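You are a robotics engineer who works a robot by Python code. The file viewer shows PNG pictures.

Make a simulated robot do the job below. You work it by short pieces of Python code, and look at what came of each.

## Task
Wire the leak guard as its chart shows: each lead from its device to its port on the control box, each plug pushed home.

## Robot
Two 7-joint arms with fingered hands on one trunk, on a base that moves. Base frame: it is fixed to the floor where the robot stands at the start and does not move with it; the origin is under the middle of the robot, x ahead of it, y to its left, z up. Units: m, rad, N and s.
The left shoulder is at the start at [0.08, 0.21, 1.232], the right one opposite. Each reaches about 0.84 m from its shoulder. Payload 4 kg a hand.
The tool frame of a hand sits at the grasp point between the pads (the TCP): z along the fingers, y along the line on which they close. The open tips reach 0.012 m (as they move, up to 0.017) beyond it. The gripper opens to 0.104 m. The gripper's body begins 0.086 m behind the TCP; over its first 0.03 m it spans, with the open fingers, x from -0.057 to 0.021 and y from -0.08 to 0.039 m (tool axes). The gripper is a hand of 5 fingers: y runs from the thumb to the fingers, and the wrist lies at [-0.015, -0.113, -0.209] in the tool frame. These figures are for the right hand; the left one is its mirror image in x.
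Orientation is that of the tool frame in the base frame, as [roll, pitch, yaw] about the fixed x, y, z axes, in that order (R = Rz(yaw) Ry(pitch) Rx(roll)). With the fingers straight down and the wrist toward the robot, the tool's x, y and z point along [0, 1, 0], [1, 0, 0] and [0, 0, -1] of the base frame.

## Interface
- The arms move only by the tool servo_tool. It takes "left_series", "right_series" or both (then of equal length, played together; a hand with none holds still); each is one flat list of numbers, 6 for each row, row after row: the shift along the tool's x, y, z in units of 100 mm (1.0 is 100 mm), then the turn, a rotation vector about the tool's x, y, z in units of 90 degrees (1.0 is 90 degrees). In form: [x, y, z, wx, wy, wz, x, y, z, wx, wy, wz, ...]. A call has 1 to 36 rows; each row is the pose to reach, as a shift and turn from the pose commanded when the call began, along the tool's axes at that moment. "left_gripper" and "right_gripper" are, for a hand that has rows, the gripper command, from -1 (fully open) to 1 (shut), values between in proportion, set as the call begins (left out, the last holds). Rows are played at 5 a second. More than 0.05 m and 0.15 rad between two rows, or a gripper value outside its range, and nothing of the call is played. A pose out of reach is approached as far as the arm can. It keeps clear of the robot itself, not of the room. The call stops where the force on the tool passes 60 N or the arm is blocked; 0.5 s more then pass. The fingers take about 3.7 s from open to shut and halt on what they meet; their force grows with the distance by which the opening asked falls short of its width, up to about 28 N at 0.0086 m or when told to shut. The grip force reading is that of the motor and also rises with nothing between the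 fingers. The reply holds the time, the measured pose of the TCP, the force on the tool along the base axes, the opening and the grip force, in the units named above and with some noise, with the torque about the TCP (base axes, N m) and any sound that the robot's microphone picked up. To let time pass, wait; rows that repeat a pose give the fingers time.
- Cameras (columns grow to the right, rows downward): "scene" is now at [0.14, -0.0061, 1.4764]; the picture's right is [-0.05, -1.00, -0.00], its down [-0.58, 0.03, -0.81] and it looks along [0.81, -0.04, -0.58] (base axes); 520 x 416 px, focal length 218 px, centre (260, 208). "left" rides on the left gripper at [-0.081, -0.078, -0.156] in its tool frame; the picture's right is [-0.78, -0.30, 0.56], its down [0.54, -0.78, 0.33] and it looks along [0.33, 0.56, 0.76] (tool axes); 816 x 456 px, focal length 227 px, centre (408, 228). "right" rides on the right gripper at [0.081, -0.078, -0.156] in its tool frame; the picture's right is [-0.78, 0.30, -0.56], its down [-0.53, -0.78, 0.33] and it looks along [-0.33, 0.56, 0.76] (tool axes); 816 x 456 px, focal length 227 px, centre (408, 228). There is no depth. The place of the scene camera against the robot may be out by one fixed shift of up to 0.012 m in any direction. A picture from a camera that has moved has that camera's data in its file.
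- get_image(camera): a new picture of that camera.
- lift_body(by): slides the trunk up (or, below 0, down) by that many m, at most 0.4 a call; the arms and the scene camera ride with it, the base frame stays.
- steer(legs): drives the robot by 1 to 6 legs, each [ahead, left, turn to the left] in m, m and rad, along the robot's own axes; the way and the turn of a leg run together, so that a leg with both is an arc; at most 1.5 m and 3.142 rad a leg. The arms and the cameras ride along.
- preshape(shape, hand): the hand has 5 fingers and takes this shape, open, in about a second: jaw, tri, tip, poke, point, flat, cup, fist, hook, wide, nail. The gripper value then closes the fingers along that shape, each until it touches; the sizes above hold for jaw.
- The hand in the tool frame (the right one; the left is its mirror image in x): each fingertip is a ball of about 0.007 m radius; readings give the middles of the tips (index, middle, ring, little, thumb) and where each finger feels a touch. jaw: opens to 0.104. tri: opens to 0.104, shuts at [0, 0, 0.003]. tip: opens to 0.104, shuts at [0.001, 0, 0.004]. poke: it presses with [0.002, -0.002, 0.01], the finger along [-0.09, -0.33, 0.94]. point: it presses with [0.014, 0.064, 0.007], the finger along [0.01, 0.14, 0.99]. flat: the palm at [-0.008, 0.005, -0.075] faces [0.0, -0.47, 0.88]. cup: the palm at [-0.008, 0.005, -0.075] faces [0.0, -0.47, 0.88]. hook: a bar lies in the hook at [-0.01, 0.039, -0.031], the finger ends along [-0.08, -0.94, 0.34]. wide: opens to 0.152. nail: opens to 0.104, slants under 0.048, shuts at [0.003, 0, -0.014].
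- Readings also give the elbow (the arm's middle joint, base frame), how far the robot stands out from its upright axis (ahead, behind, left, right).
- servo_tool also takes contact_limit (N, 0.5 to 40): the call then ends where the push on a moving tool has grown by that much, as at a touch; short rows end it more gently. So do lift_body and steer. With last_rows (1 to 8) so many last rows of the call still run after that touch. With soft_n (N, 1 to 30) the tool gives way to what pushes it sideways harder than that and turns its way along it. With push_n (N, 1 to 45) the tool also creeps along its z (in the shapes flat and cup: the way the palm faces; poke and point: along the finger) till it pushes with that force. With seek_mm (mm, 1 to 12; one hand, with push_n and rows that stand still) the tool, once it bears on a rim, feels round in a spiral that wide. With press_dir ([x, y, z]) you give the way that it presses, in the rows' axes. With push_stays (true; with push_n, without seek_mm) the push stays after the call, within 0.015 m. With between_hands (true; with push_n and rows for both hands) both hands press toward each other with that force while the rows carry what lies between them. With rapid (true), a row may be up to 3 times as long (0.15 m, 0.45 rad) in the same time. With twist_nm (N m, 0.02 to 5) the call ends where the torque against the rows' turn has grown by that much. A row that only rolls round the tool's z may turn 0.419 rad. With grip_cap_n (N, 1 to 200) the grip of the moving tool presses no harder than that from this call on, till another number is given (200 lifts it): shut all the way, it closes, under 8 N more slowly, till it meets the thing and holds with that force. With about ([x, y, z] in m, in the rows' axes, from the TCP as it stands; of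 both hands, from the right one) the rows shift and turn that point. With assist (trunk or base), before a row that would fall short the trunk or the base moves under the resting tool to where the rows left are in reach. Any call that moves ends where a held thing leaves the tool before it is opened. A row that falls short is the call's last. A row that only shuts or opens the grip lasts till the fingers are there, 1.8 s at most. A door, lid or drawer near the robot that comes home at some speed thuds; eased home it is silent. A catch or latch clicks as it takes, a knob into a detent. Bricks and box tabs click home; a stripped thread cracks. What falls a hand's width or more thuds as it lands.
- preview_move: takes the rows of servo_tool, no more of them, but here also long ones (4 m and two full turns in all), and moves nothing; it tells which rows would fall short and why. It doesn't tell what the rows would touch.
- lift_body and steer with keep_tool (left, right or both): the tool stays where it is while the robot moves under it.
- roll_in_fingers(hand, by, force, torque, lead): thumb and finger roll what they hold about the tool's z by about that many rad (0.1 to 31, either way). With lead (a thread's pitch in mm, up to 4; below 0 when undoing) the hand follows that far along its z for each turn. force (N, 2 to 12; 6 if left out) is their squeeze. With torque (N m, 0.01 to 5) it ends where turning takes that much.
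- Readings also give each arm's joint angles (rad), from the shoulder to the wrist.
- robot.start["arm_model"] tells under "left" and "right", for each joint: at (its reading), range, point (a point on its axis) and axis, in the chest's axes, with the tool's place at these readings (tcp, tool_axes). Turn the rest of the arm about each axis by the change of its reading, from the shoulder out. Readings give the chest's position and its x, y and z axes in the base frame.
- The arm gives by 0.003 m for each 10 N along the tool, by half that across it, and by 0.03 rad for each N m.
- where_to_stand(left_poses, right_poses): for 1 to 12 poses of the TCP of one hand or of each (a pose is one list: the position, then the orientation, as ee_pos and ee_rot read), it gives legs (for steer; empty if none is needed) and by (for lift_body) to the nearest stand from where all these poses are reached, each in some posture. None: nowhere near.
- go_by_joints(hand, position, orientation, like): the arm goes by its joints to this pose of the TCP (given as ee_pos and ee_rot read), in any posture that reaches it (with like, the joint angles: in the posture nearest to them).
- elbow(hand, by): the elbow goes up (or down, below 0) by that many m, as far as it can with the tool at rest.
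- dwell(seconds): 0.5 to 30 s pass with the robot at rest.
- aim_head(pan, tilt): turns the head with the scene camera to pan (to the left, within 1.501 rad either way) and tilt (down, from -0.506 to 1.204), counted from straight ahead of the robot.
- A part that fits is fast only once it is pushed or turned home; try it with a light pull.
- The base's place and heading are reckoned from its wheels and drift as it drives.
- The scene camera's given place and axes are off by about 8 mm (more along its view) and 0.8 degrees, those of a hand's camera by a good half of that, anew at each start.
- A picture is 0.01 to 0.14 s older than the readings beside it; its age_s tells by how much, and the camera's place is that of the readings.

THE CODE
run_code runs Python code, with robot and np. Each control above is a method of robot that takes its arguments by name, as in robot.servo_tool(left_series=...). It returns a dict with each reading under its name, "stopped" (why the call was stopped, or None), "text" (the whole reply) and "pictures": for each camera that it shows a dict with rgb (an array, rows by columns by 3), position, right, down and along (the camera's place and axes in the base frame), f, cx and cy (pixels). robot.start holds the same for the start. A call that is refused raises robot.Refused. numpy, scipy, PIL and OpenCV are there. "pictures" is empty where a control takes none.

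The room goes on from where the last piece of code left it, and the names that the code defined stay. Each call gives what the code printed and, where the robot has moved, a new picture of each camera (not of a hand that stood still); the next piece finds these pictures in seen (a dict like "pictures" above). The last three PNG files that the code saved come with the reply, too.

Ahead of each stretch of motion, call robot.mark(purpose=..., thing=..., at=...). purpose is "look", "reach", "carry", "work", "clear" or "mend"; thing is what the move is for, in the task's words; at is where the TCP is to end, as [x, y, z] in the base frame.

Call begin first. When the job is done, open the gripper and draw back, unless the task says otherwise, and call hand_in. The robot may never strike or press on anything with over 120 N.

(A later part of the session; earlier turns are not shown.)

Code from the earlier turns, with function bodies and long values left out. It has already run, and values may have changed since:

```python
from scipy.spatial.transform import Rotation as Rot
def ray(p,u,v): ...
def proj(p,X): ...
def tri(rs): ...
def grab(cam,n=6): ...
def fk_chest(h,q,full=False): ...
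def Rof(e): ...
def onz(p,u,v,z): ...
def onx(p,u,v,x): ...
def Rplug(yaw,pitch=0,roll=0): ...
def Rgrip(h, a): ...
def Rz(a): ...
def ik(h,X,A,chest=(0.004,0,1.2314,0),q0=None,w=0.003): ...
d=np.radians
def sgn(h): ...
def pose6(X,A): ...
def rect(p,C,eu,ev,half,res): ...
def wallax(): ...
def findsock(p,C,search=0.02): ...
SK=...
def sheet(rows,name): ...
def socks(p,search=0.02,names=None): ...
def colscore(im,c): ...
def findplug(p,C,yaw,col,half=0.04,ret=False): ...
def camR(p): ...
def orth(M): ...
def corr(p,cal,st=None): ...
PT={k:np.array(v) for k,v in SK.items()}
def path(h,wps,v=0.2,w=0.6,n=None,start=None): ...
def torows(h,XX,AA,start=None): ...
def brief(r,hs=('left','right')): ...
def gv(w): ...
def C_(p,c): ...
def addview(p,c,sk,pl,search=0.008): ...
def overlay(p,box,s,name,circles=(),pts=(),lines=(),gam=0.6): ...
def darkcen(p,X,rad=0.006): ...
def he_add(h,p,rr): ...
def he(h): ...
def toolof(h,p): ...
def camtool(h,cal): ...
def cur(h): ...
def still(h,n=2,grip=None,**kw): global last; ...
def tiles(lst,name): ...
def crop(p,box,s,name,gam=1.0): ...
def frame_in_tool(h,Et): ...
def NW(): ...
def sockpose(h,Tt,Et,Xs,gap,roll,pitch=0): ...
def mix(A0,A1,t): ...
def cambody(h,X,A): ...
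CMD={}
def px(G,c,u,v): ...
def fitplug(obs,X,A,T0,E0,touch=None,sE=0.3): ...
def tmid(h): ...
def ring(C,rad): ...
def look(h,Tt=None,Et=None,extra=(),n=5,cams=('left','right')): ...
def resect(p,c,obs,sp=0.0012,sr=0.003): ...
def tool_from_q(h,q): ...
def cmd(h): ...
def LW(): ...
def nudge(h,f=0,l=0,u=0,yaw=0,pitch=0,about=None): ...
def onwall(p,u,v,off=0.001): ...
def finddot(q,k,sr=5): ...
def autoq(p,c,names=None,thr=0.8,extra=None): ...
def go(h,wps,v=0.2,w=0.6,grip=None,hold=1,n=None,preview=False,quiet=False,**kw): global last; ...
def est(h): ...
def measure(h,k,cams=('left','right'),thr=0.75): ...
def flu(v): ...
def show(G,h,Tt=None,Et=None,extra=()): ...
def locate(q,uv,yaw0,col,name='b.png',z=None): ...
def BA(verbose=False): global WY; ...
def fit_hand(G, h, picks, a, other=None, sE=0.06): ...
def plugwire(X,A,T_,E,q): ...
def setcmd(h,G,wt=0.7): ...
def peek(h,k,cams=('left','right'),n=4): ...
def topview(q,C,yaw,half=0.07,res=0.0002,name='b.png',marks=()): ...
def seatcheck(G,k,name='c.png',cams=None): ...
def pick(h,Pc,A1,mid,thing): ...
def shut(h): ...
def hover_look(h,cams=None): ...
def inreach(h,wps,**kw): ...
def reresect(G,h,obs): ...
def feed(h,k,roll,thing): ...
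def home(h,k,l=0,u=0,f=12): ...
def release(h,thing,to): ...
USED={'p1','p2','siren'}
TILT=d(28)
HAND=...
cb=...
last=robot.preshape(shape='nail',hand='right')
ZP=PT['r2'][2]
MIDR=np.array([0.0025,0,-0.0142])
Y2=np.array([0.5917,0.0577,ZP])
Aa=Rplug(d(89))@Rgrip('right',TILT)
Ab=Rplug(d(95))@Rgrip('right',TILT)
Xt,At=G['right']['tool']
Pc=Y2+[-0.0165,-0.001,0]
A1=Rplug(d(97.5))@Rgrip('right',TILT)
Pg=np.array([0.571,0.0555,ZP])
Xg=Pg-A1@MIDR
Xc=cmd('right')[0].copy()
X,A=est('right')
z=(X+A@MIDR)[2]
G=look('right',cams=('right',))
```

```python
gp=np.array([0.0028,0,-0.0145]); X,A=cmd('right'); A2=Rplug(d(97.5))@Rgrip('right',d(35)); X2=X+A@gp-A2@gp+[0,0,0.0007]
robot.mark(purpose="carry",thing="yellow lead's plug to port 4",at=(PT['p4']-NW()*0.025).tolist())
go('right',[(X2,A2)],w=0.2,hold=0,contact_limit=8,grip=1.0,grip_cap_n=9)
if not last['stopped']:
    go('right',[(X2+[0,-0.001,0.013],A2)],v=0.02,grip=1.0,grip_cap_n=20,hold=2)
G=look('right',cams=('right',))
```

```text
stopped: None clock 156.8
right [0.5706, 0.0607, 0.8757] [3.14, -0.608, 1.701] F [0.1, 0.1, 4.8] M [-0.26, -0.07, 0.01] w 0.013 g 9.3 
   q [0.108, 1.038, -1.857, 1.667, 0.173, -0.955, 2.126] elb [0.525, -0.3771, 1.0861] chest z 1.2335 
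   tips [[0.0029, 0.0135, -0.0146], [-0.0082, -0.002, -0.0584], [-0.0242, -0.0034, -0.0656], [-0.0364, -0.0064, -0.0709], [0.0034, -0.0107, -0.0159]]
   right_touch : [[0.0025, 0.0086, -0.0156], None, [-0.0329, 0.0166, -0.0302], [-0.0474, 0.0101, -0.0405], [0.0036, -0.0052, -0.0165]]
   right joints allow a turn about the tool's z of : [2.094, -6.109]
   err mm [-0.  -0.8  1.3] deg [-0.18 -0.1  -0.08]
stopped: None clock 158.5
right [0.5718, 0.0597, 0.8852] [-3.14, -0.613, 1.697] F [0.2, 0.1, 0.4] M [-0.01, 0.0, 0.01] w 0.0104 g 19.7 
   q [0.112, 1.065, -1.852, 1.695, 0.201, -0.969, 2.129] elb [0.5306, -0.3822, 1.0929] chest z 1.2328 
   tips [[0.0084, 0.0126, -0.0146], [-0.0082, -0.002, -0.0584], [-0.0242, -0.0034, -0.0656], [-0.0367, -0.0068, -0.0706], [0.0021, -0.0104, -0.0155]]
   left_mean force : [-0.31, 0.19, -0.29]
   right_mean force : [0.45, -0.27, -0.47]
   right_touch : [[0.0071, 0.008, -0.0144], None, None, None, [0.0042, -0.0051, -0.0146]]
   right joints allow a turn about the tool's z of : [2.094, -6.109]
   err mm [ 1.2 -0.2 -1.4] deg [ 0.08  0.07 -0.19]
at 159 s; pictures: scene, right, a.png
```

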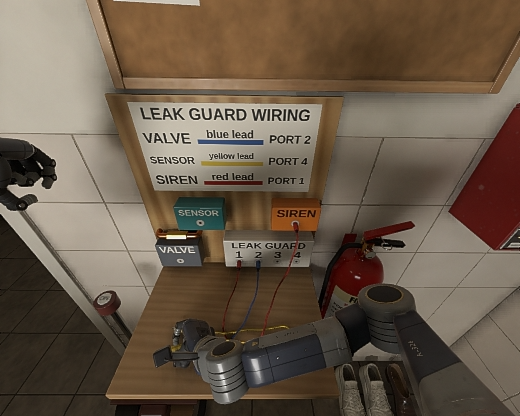

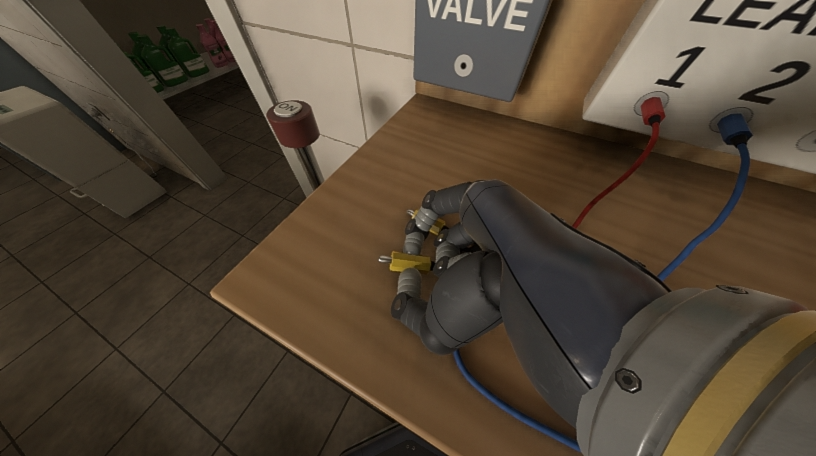

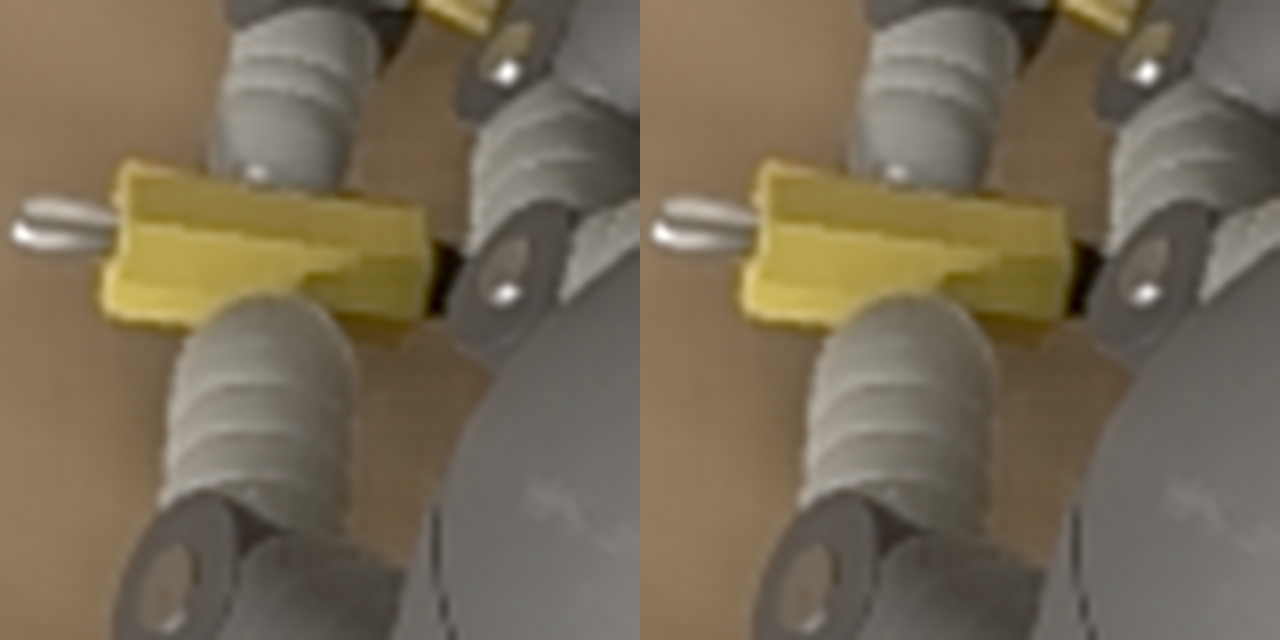

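```python
X,A=cmd('right')
go('right',[(X+[0.002,-0.004,0.014],A)],v=0.02,grip=1.0,grip_cap_n=11,hold=2)
G=look('right',cams=('right','left'))
```

```text
stopped: None clock 160.2
right [0.5719, 0.0566, 0.8991] [-3.14, -0.613, 1.697] F [0.0, -0.5, -1.4] M [0.0, -0.01, -0.01] w 0.0107 g 10.9 
   q [0.129, 1.091, -1.833, 1.73, 0.237, -0.988, 2.105] elb [0.5318, -0.3844, 1.1004] chest z 1.2328 
   tips [[0.0046, 0.0132, -0.0138], [-0.0082, -0.002, -0.0584], [-0.0242, -0.0034, -0.0656], [-0.0367, -0.0068, -0.0706], [0.0019, -0.011, -0.0148]]
   left_mean force : [-0.21, -0.02, -0.69]
   right_mean force : [-0.2, 0.33, 0.18]
   right_touch : [[0.0029, 0.0071, -0.0141], None, None, None, [0.0027, -0.005, -0.0149]]
   right joints allow a turn about the tool's z of : [2.094, -6.283]
   err mm [-0.6 -0.1 -1.3] deg [ 0.12  0.1  -0.19]
at 160 s; pictures: scene, right, a.png
```

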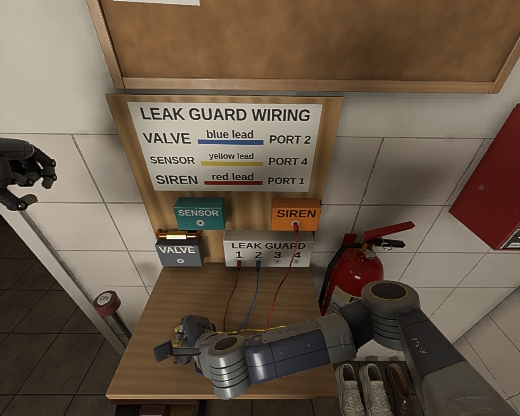

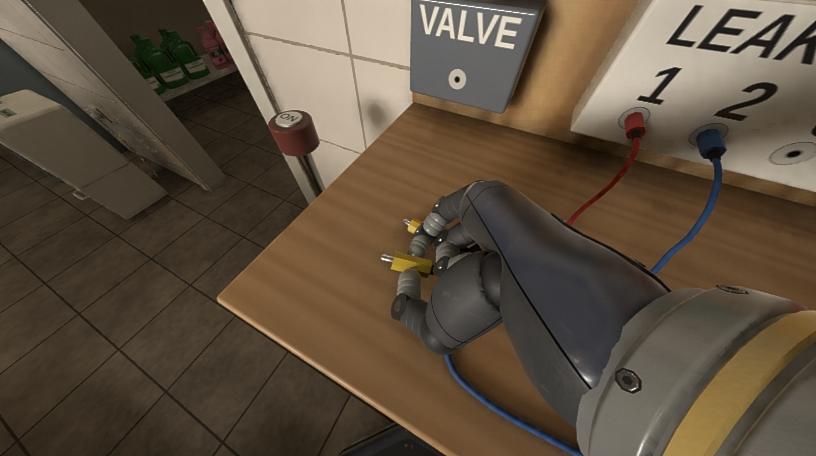

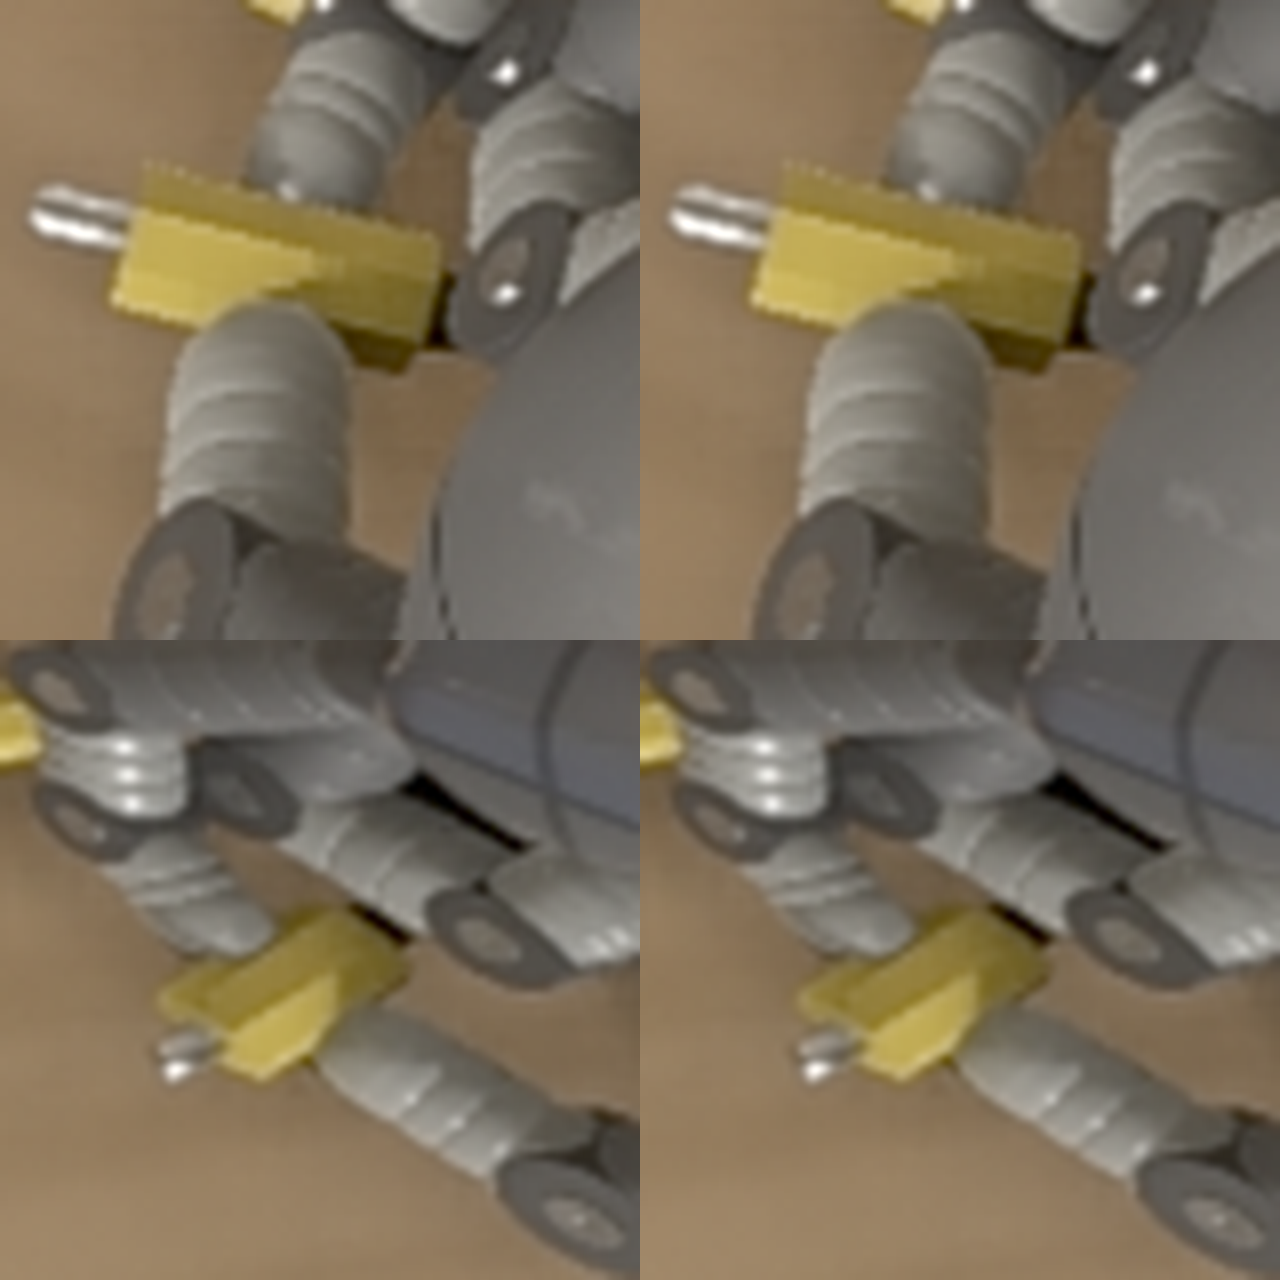

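```python
for c in G: autoq(G[c],c,[k for k in SK if k not in USED],0.86)
G['right']['tool']=tool_from_q('right',G['right']['q'])
Tt,Et=fit_hand(G,'right',{'tip':(25,205),'front':(128,232),'rear':(425,305)},d(32),{'left':{'tip':(166,1074),'front':(212,1039),'rear':(365,938)}},sE=0.12)
setcmd('right',G)
ROLL=d(42); Xp,Ap=sockpose('right',Tt,Et,PT['p4'],0.016,ROLL); X,A=cmd('right'); Ft=frame_in_tool('right',Et); gp=Tt-Et*0.024
def pw(P,yaw,roll,pitch=0):
    A_=Rplug(d(yaw),d(pitch),d(roll))@Ft.T; return np.array(P)-A_@gp,A_
wps=[pw([0.565,0.0,0.985],75,3),pw([0.555,-0.12,1.02],35,10),pw([0.585,-0.235,0.995],0,22),pw([0.665,-0.265,0.96],-4,38),(Xp,Ap)]
REDC=np.array([[0.79,-0.2496,1.104],[0.75,-0.248,1.104],[0.724,-0.243,1.093],[0.702,-0.232,1.074],[0.682,-0.219,1.053],[0.661,-0.199,1.029],[0.643,-0.181,1.002],[0.621,-0.163,0.97],[0.591,-0.15,0.948],[0.57,-0.12,0.92]])
def dense(P): return np.concatenate([np.linspace(a_,b_,8) for a_,b_ in zip(P[:-1],P[1:])])
def clear(h,X_,A_,C):
    m=np.array([sgn(h),1,1]); ds=[np.linalg.norm(C-(X_+A_@(np.array(c)*m)),axis=1).min()-r_ for c,r_ in HAND+[((0.085,-0.085,-0.165),0.022),((0.025,0,0),0.003),((-0.04,0.015,-0.045),0.012)]]
    return round(min(ds),3),int(np.argmin(ds))
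XX,AA=go('right',wps,v=0.085,w=0.4,preview=True)
for X_,A_ in list(zip(XX,AA))[::2]+[(Xp+NW()*0.03,Ap)]: print((X_+A_@gp).round(3),clear('right',X_,A_,dense(REDC)),(X_+A_@[-0.015,-0.113,-0.209]).round(3))
cb=cambody('right',Xp+NW()*0.0295,Ap); print(((cb-PT['p1'])@NW()).max().round(3),cb.min(0),cb.max(0))
```

```text
valve [0.5 0.2] 0.99;   p3 [0.8 0.1] 0.98;
resect right [-0.2  0.4  0.1  0.6 -0.1  0.4] [-0. -0.  0.  0.]
   valve [0.6 1.2] 0.92;   sensor [1.1 1.5] 0.96;   p3 [1.4 1.5] 0.92;
resect left [ 1.1  0.   0.6 -0.8 -2.4  0.4] [ 0.1 -0.1 -0.1 -0.1  0.   0. ]
T [ 0.0247  0.0001 -0.002 ] E [ 0.8848 -0.1138  0.4518] yaw,pitch in hand [6.6 5. ] scale 0.01 grip to tip 0.0251 shift [-0.001  -0.0007  0.0001] res [-0.   0.6  0.6  0.2 -0.3 -0.3 -1.4 -0.3  0.5 -0.3  0.1  0.1  0.4  0.7  0.3  1.   1.1 -1.5 -1.   0.2]
Traceback (most recent call last):
  File "code78", line 15, in <module>
    XX,AA=go('right',wps,v=0.085,w=0.4,preview=True)
          ~~^^^^^^^^^^^^^^^^^^^^^^^^^^^^^^^^^^^^^^^^
  File "code35", line 7, in go
    if preview: print(len(rows)//6,robot.preview_move(**a)['text']); return XX,AA
                                   ~~~~~~~~~~~~~~~~~~^^^^^
Refused: series must be a list of 6 to 216 entries
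at 160 s; pictures: none, as the robot has not moved
```

```python
ROLL=d(48); Xp,Ap=sockpose('right',Tt,Et,PT['p4'],0.016,ROLL)
wps=[pw([0.565,0.0,0.985],75,3),pw([0.555,-0.12,1.02],35,10),pw([0.585,-0.235,0.995],0,25),pw([0.665,-0.263,0.958],-3,43)]
XX,AA=go('right',wps+[(Xp+NW()*0.035,Ap)],v=0.11,w=0.5,preview=True)
for X_,A_ in list(zip(XX,AA))[::2]+[(Xp+NW()*0.03,Ap)]: print((X_+A_@gp).round(3),clear('right',X_,A_,dense(REDC)),(X_+A_@[-0.015,-0.113,-0.209]).round(3))
cb=cambody('right',Xp+NW()*0.0295,Ap); print(((cb-PT['p1'])@NW()).max().round(3),cb.min(0),cb.max(0))
print('   ',[((Xp+NW()*0.03+Ap@c).round(3).tolist(),r_) for c,r_ in HAND])
```

```text
32 every row is in reach
right fingertips at the last pose, as now bent (base frame): [[0.784, -0.276, 0.942], [0.755, -0.288, 0.978], [0.736, -0.284, 0.98], [0.724, -0.28, 0.982], [0.785, -0.26, 0.96]]
[0.575 0.049 0.919] (np.float64(0.078), 4) [ 0.473 -0.088  1.07 ]
[0.571 0.036 0.946] (np.float64(0.09), 4) [ 0.453 -0.076  1.106]
[0.567 0.015 0.973] (np.float64(0.088), 12) [ 0.435 -0.064  1.141]
[ 0.564 -0.01   0.991] (np.float64(0.087), 12) [ 0.424 -0.057  1.165]
[ 0.56  -0.043  1.005] (np.float64(0.088), 12) [ 0.419 -0.063  1.184]
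[ 0.557 -0.08   1.015] (np.float64(0.082), 0) [ 0.419 -0.076  1.198]
[ 0.555 -0.114  1.02 ] (np.float64(0.075), 0) [ 0.423 -0.091  1.205]
[ 0.556 -0.146  1.018] (np.float64(0.064), 11) [ 0.433 -0.106  1.207]
[ 0.562 -0.182  1.013] (np.float64(0.049), 11) [ 0.452 -0.129  1.205]
[ 0.574 -0.218  1.003] (np.float64(0.052), 11) [ 0.477 -0.163  1.202]
[ 0.596 -0.243  0.988] (np.float64(0.046), 8) [ 0.506 -0.21   1.195]
[ 0.633 -0.257  0.968] (np.float64(0.037), 8) [ 0.542 -0.253  1.178]
[ 0.675 -0.264  0.956] (np.float64(0.037), 9) [ 0.582 -0.284  1.164]
[ 0.719 -0.267  0.952] (np.float64(0.038), 9) [ 0.625 -0.297  1.158]
[ 0.763 -0.269  0.949] (np.float64(0.025), 6) [ 0.67  -0.301  1.155]
[ 0.785 -0.269  0.949] (np.float64(0.018), 6) [ 0.692 -0.304  1.155]
[ 0.78  -0.269  0.949] (np.float64(0.019), 6) [ 0.687 -0.304  1.155]
0.02 [ 0.7735 -0.3592  1.1091] [ 0.8066 -0.3196  1.1472]
    [([0.765, -0.309, 0.937], 0.008), ([0.75, -0.33, 0.966], 0.014), ([0.706, -0.309, 0.961], 0.014), ([0.746, -0.324, 1.008], 0.018), ([0.699, -0.304, 0.999], 0.018), ([0.717, -0.298, 1.051], 0.035), ([0.705, -0.299, 1.095], 0.04), ([0.687, -0.304, 1.155], 0.06), ([0.781, -0.248, 0.982], 0.01), ([0.756, -0.271, 1.02], 0.02)]
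at 160 s; pictures: scene
```

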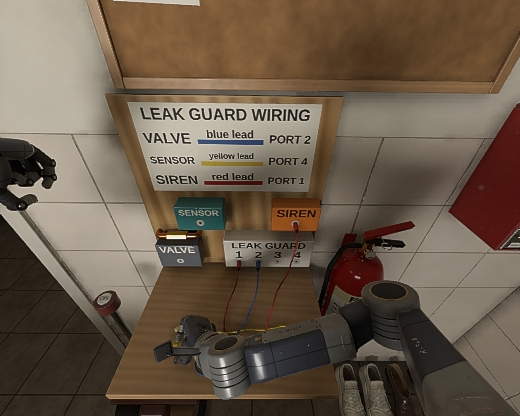

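```python
go('right',wps+[pw([0.70,-0.266,0.953],-2.5,47)],n=35,v=0.11,w=0.5,hold=1)
G={c:grab(c,4) for c in ['right','scene']}; autoq(G['right'],'right',['p3','p4']); G['right']['tool']=tool_from_q('right',G['right']['q'])
Gs=G.pop('scene'); show(G,'right',Tt,Et,[PT['p4']]); tiles([(Gs,(130,185,390,400),4)],'b.png')
```

```text
stopped: None clock 170.4
right [0.7063, -0.2555, 0.9459] [-2.298, -0.242, -0.469] F [-0.5, 0.4, 0.4] M [0.0, 0.02, -0.02] w 0.0103 g 11.8 
   q [-0.988, 0.983, 1.354, 1.784, -0.777, -1.66, 1.419] elb [0.3899, -0.1131, 1.0631] chest z 1.2326 
   tips [[0.0046, 0.0132, -0.0138], [-0.0082, -0.002, -0.0584], [-0.0242, -0.0034, -0.0656], [-0.0367, -0.0068, -0.0706], [0.0019, -0.011, -0.0148]]
   right_touch : [[0.0032, 0.0083, -0.0142], None, None, None, [0.0031, -0.0055, -0.0154]]
   right joints allow a turn about the tool's z of : [2.618, -2.967]
   err mm [ 1.9 -0.6  0. ] deg [-0.21 -0.15  0.04]
   p3 [ 2.8 -2.4] 0.97;   p4 [ 2.9 -2.2] 0.98;
resect right [ 1.2  1.5  1.   1.7 -1.6  0.1] [-0.  -0.  -0.   0.1]
at 170 s; pictures: scene, right, a.png, b.png
```

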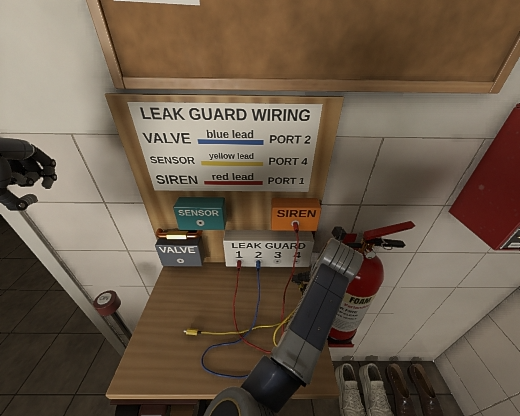

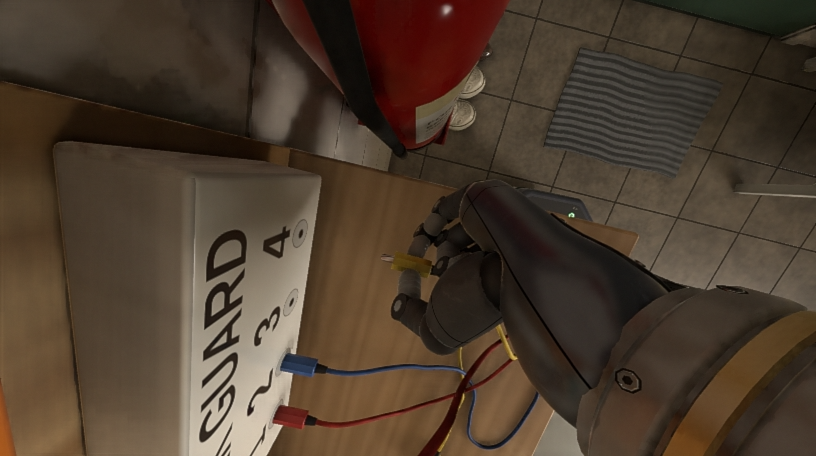

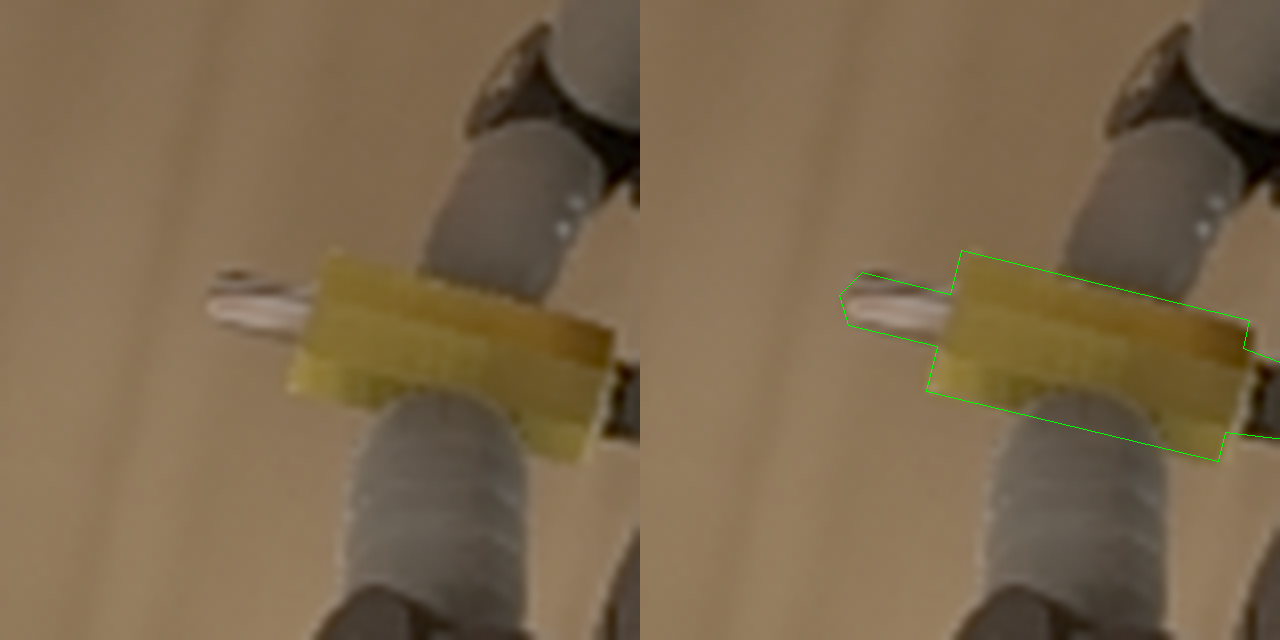

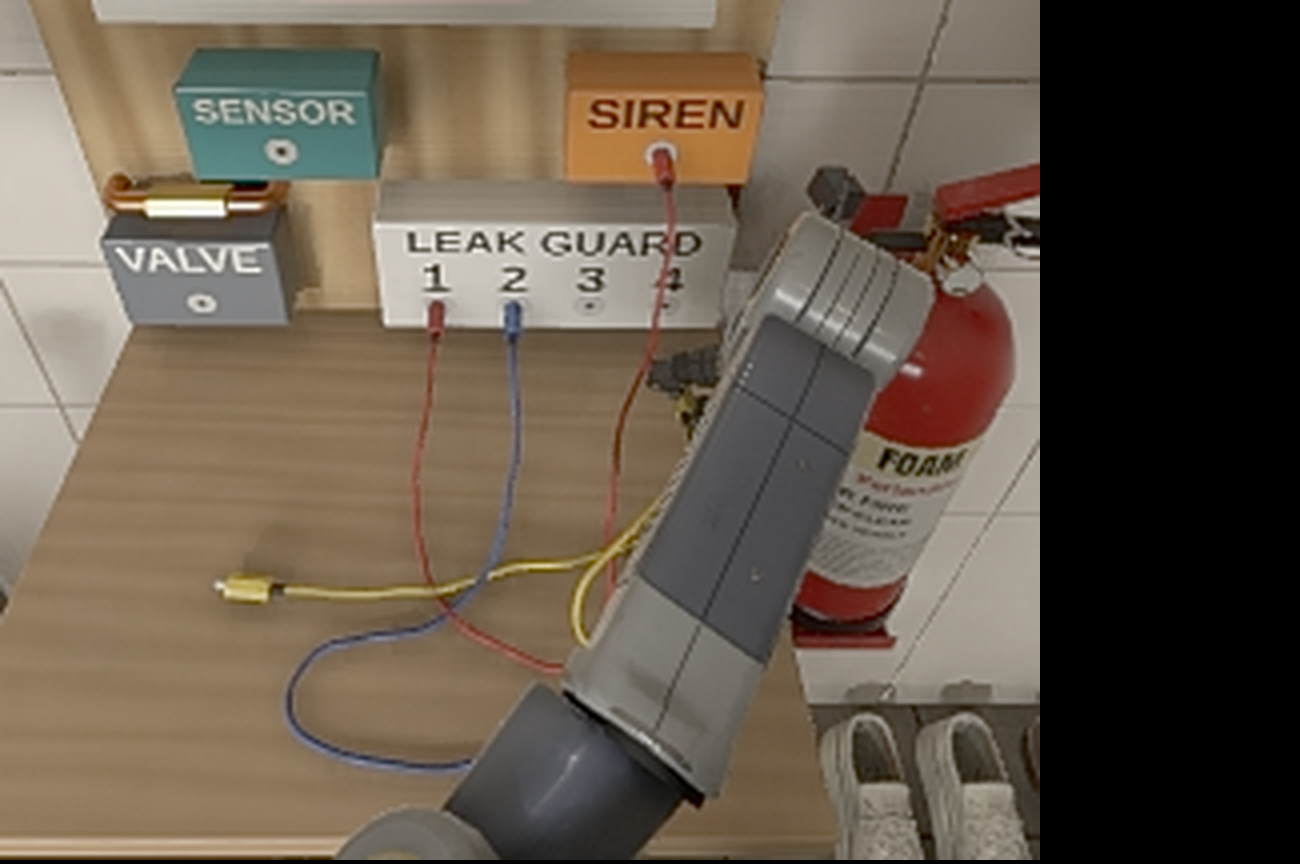

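```python
print((G['right']['tool'][0]-cmd('right')[0])*1000)
Tt,Et=fit_hand(G,'right',{'tip':(204,296),'front':(309,322),'rear':(602,397)},d(28))
setcmd('right',G,0.8)
go('right',[sockpose('right',Tt,Et,PT['p4'],0.016,ROLL)],v=0.025,w=0.15,hold=1,contact_limit=4)
G={'right':grab('right',5)}; autoq(G['right'],'right',['p3','p4']); G['right']['tool']=tool_from_q('right',G['right']['q']); Xt,At=G['right']['tool']
print('true-cmd',(Xt-cmd('right')[0])*1000,flu(Xt+At@Tt-PT['p4'])); show(G,'right',Tt,Et,[PT['p4']])
```

```text
[2.475  1.1466 1.2322]
T [ 0.0245  0.0001 -0.0028] E [ 0.8784 -0.0865  0.47  ] yaw,pitch in hand [ 5.  -0.1] scale 0.002 grip to tip 0.0245 shift [0. 0. 0.] res [ 0.2 -0.5  0.  -0.2 -0.   0.1  0.3 -0.   0.1  1.4 -0.6  0.   0.   0. ]
stopped: None clock 173.2
right [0.7522, -0.2552, 0.9405] [-2.269, -0.256, -0.466] F [0.9, 0.3, -0.3] M [-0.01, 0.03, 0.01] w 0.0103 g 11.0 
   q [-0.86, 1.021, 1.318, 1.602, -0.75, -1.578, 1.436] elb [0.4171, -0.1273, 1.0741] chest z 1.2326 
   tips [[0.0046, 0.0132, -0.0138], [-0.0082, -0.002, -0.0584], [-0.0242, -0.0034, -0.0656], [-0.0367, -0.0068, -0.0706], [0.0019, -0.011, -0.0148]]
   right_touch : [[0.0038, 0.0086, -0.0137], None, None, None, [0.0027, -0.0048, -0.0147]]
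   right joints allow a turn about the tool's z of : [2.269, -4.887]
   err mm [-1.9 -0.3 -0.1] deg [0.11 0.37 0.15]
   p3 [ 3.4 -3.1] 0.9;   p4 [ 3.8 -4.1] 0.74;
resect right [ 1.5  1.6  1.6  2.5 -1.6 -0.7] [-0.1  0.1]
true-cmd [-0.231   0.3154  1.9197] [-16.16   0.33   1.75]
at 173 s; pictures: scene, right, a.png
```

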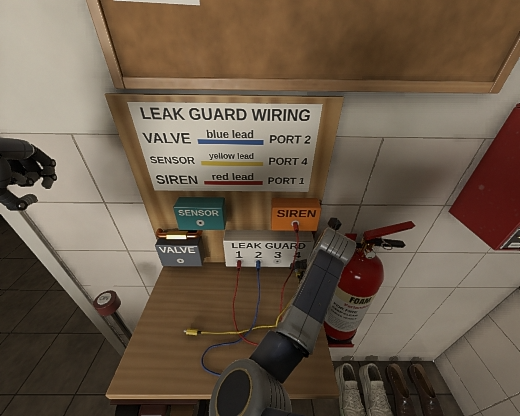

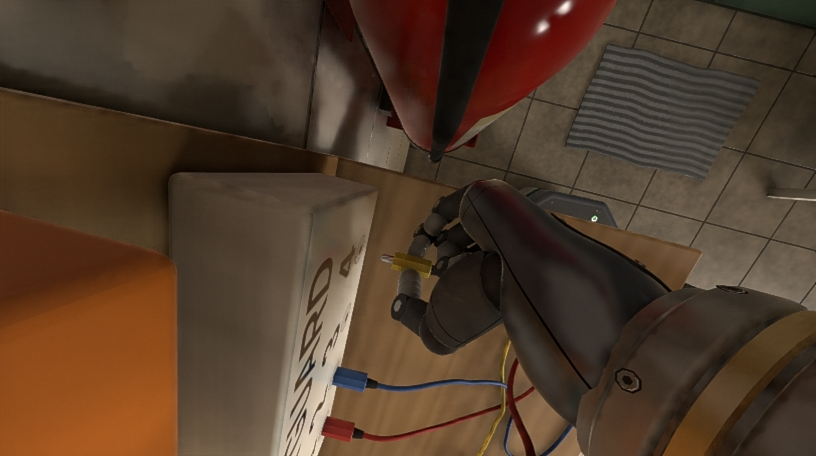

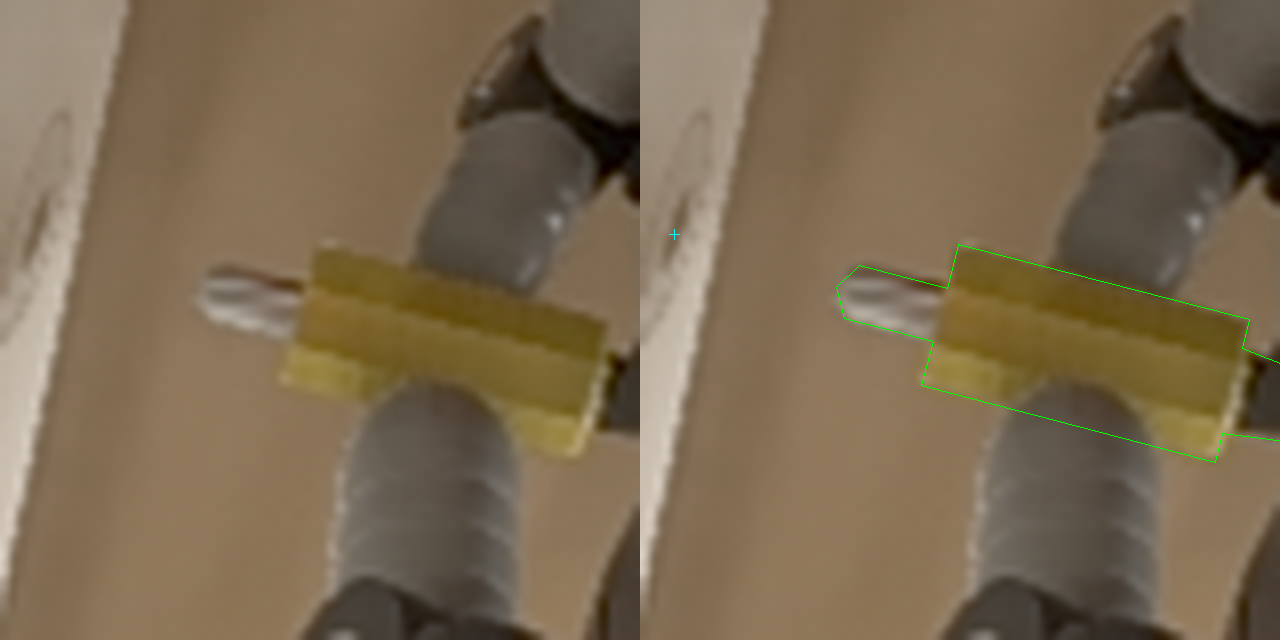

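```python
q=G['right']['q']
overlay(q,(305,355,395,450),12,'a.png',lines=[[PT[k]-NW()*a_+s*LW()*0.0067 for a_,s in ((0,1),(0.028,1),(0.028,-1),(0,-1),(0,1))] for k in ('p1','p2')],pts=[PT[k]-NW()*a_ for k in ('p1','p2') for a_ in (0.014,0.0375)])
print(finddot(q,'p3'),finddot(q,'p4'),proj(q,PT['p3']),proj(q,PT['p4']))
```

```text
(array([346.4839, 317.3611]), np.float32(0.904733)) (array([360.6771, 248.9677]), np.float32(0.75867796)) [346.3589 317.6111] [360.3021 250.3427]
at 173 s; pictures: a.png
```

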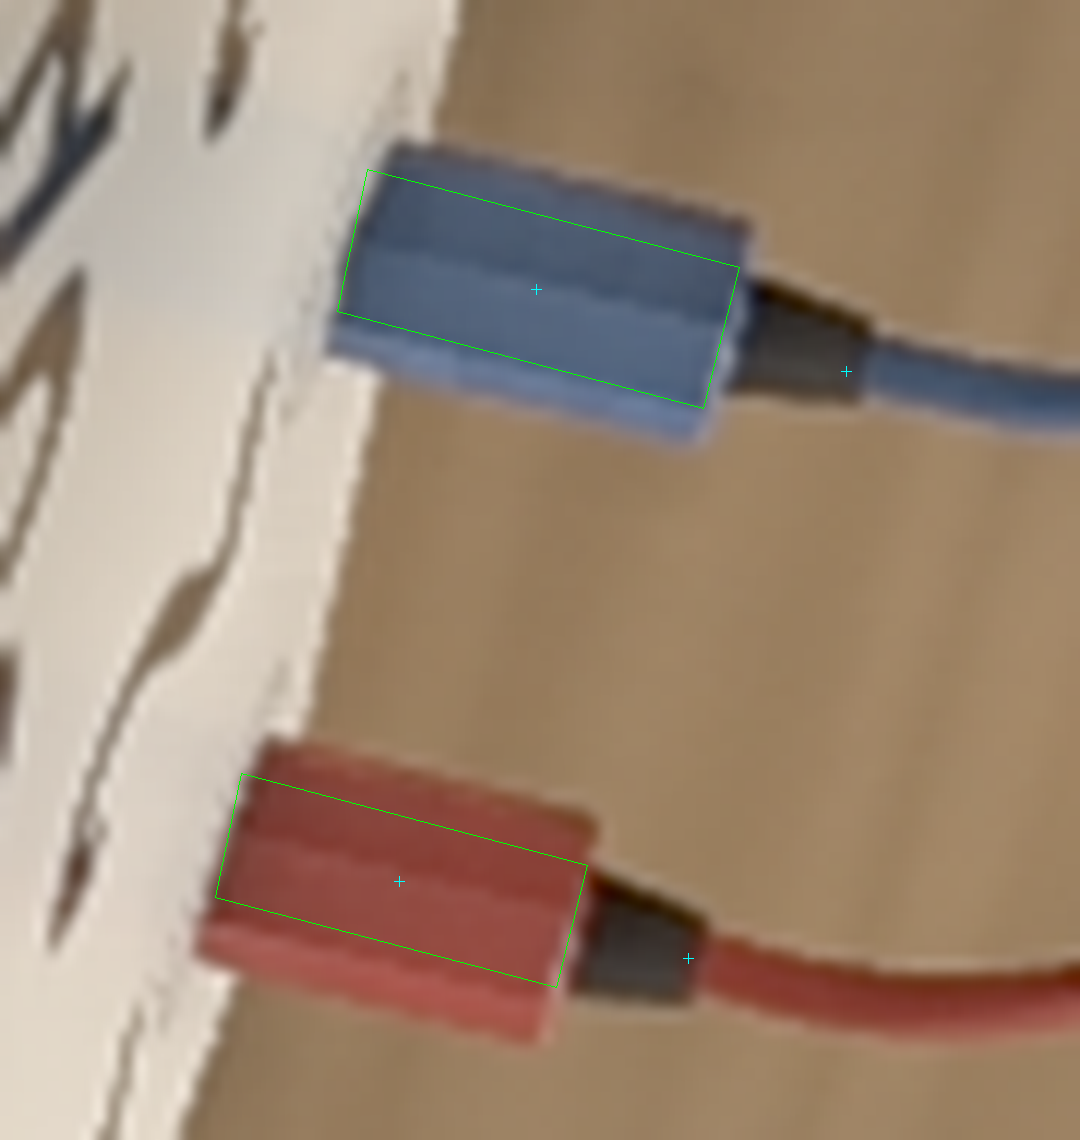

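```python
reresect(G,'right',{'p4':(360.7,249.2),'p3':(346.5,317.4),'p2':(334.9,375.4),'p1':(324.1,424.9)})
Xt,At=G['right']['tool']; print(flu(Xt+At@Tt-PT['p4']),flu(At@Et))
def feed(h,k,roll,thing,wt=0.9,depth=0.006,**kw):
    setcmd(h,G,wt); X1,A1=sockpose(h,Tt,Et,PT[k],0.003,roll)
    robot.mark(purpose="work",thing=thing,at=(X1+NW()*0.015).tolist())
    go(h,[(X1,A1),(X1+NW()*(0.003+depth),A1)],v=0.012,w=0.1,hold=2,**kw)
feed('right','p4',ROLL,"yellow lead's plug into port 4",depth=0.005,contact_limit=8)
G=peek('right','p4',cams=('right',))
```

```text
resect right [ 1.8  2.8  0.5  2.7 -1.6 -1.3] [-0.   0.2  0.1 -0.1 -0.3 -0.2  0.1  0.1]
true-cmd [0.2 1.6 0.8]
[-15.82   1.57   0.64] [999.98   2.24  -5.76]
stopped: None clock 176.0
right [0.7736, -0.2585, 0.9388] [-2.267, -0.265, -0.467] F [-3.7, -0.3, -0.5] M [0.0, -0.05, -0.05] w 0.0103 g 11.5 
   q [-0.806, 1.04, 1.297, 1.52, -0.754, -1.543, 1.452] elb [0.4321, -0.1343, 1.0759] chest z 1.2333 
   tips [[0.0046, 0.0132, -0.0138], [-0.0082, -0.002, -0.0584], [-0.0242, -0.0034, -0.0656], [-0.0367, -0.0068, -0.0706], [0.0017, -0.011, -0.0162]]
   left_mean force : [0.12, -0.3, -0.03]
   right_mean force : [-3.6, 0.35, 0.16]
   right_touch : [[0.0028, 0.008, -0.0138], None, None, None, [0.0021, -0.0046, -0.0148]]
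   right joints allow a turn about the tool's z of : [2.269, -4.712]
   err mm [-2.1 -1.8 -2.4] deg [-0.03 -0.13  0.07]
tip-hole est [ 2.96 -1.85 -2.34] cmd [ 5. -0.  0.]
at 176 s; pictures: scene, right, a.png
```

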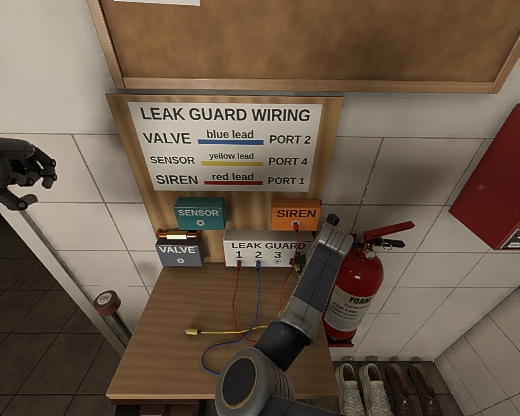

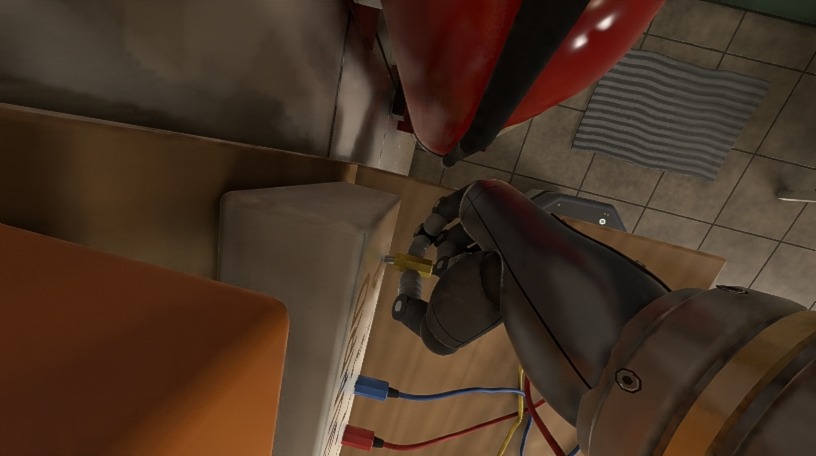

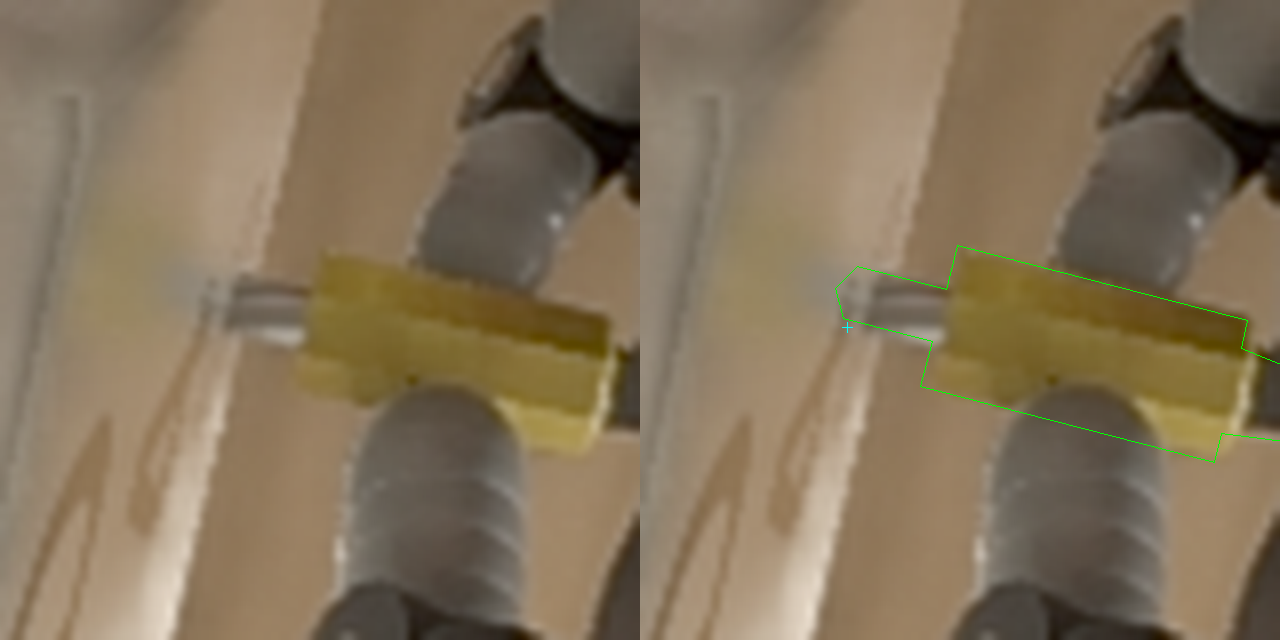

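```python
def go(h,wps,v=0.2,w=0.6,grip=None,hold=1,n=None,preview=False,quiet=False,**kw):
    global last
    st=CMD.get(h) or est(h)
    XX,AA=path(h,wps,v,w,n,st); rows=torows(h,XX,AA,st); rows+=rows[-6:]*hold
    a={h+'_series':rows}
    if preview: print(len(rows)//6,robot.preview_move(**a)['text']); return XX,AA
    if grip is not None: a[h+'_gripper']=float(grip)
    last=robot.servo_tool(**a,**kw)
    if not quiet or last['stopped']: brief(last,h)
    X,A=est(h); print('   err mm',((X-XX[-1])*1000).round(1),'deg',np.degrees(Rot.from_matrix(A@AA[-1].T).as_rotvec()).round(2))
    ok=last['stopped'] is None and np.linalg.norm(X-XX[-1])<0.012 and 'push_n' not in kw and 'soft_n' not in kw
    CMD[h]=(XX[-1],AA[-1]) if ok else None
    return last
def home(h,k,l=0,u=0,f=12,cap=20):
    go(h,[nudge(h,3,l,u),nudge(h,f,l*1.3,u)],v=0.008,hold=2,grip=1.0,grip_cap_n=cap,contact_limit=18)
    if 'snap' in str(last.get('heard')) and not last['stopped']:
        F=-last[h+'_mean force'][0]
        go(h,[nudge(h,-min(10.5,(F+3)/2.0))],v=0.012,hold=2); return True
    return False
ok=home('right','p4',0,0,f=11)
G=peek('right','p4',cams=('right',))
```

```text
stopped: None clock 178.4
right [0.7789, -0.2602, 0.9377] [-2.27, -0.258, -0.469] F [-16.6, 0.7, -2.3] M [0.01, -0.14, -0.24] w 0.0092 g 19.8 
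   q [-0.782, 1.047, 1.29, 1.48, -0.763, -1.531, 1.47] elb [0.4351, -0.1336, 1.0788] chest z 1.2328 
   tips [[0.0095, 0.0121, -0.0144], [-0.0082, -0.002, -0.0584], [-0.0252, -0.0033, -0.065], [-0.0367, -0.0068, -0.0706], [-0.0014, -0.0088, -0.0171]]
   left_mean force : [-0.15, 0.33, 0.0]
   right_mean force : [-16.2, 1.11, -2.38]
   right_touch : [[0.0101, 0.0072, -0.012], None, None, None, [-0.0002, -0.0042, -0.0158]]
   right joints allow a turn about the tool's z of : [2.094, -4.712]
   err mm [-7.7 -3.1 -3.2] deg [-0.02  0.19 -0.16]
tip-hole est [ 8.44 -3.46 -3.26] cmd [16. -0.  0.]
at 178 s; pictures: scene, right, a.png
```

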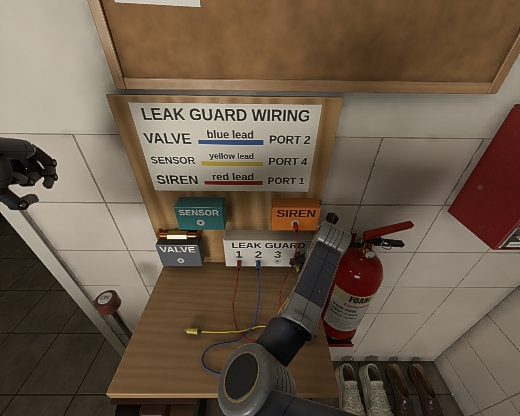

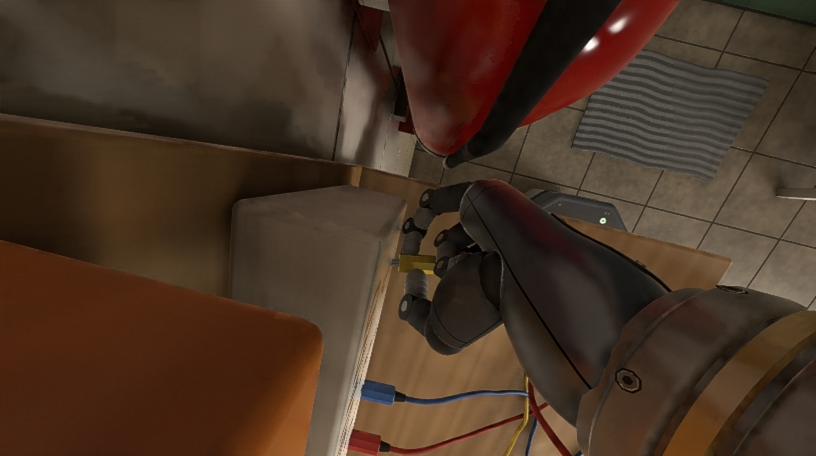

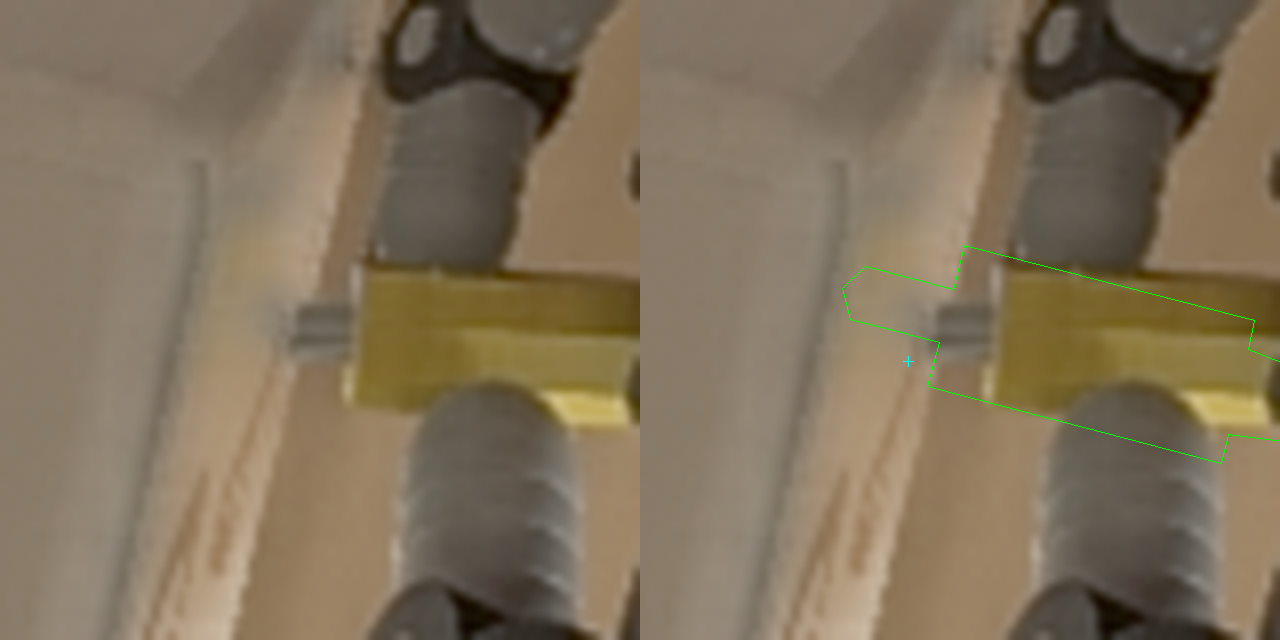

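```python
go('right',[nudge('right',-2.5,3.0,2.0)],v=0.005,hold=2)
G=peek('right','p4',cams=('right',))
```

```text
stopped: None clock 180.3
right [0.7778, -0.2594, 0.9385] [-2.272, -0.259, -0.477] F [-10.7, -3.4, -6.0] M [0.08, 0.0, -0.13] w 0.0088 g 20.6 
   q [-0.791, 1.049, 1.288, 1.489, -0.766, -1.536, 1.473] elb [0.4366, -0.1356, 1.0782] chest z 1.233 
   tips [[0.0088, 0.0129, -0.0142], [-0.0082, -0.002, -0.0584], [-0.0252, -0.0033, -0.065], [-0.0367, -0.0068, -0.0706], [-0.0022, -0.008, -0.0167]]
   left_mean force : [0.25, -0.06, -0.32]
   right_mean force : [-11.24, -2.84, -5.66]
   right_touch : [[0.0104, 0.0076, -0.0114], None, None, None, [0.0013, -0.0032, -0.0151]]
   right joints allow a turn about the tool's z of : [2.094, -4.712]
   err mm [-5.8 -5.4 -5. ] deg [-0.1   0.23 -0.48]
tip-hole est [ 7.88 -2.77 -3.05] cmd [13.5  3.   2. ]
at 180 s; pictures: scene, a.png
```

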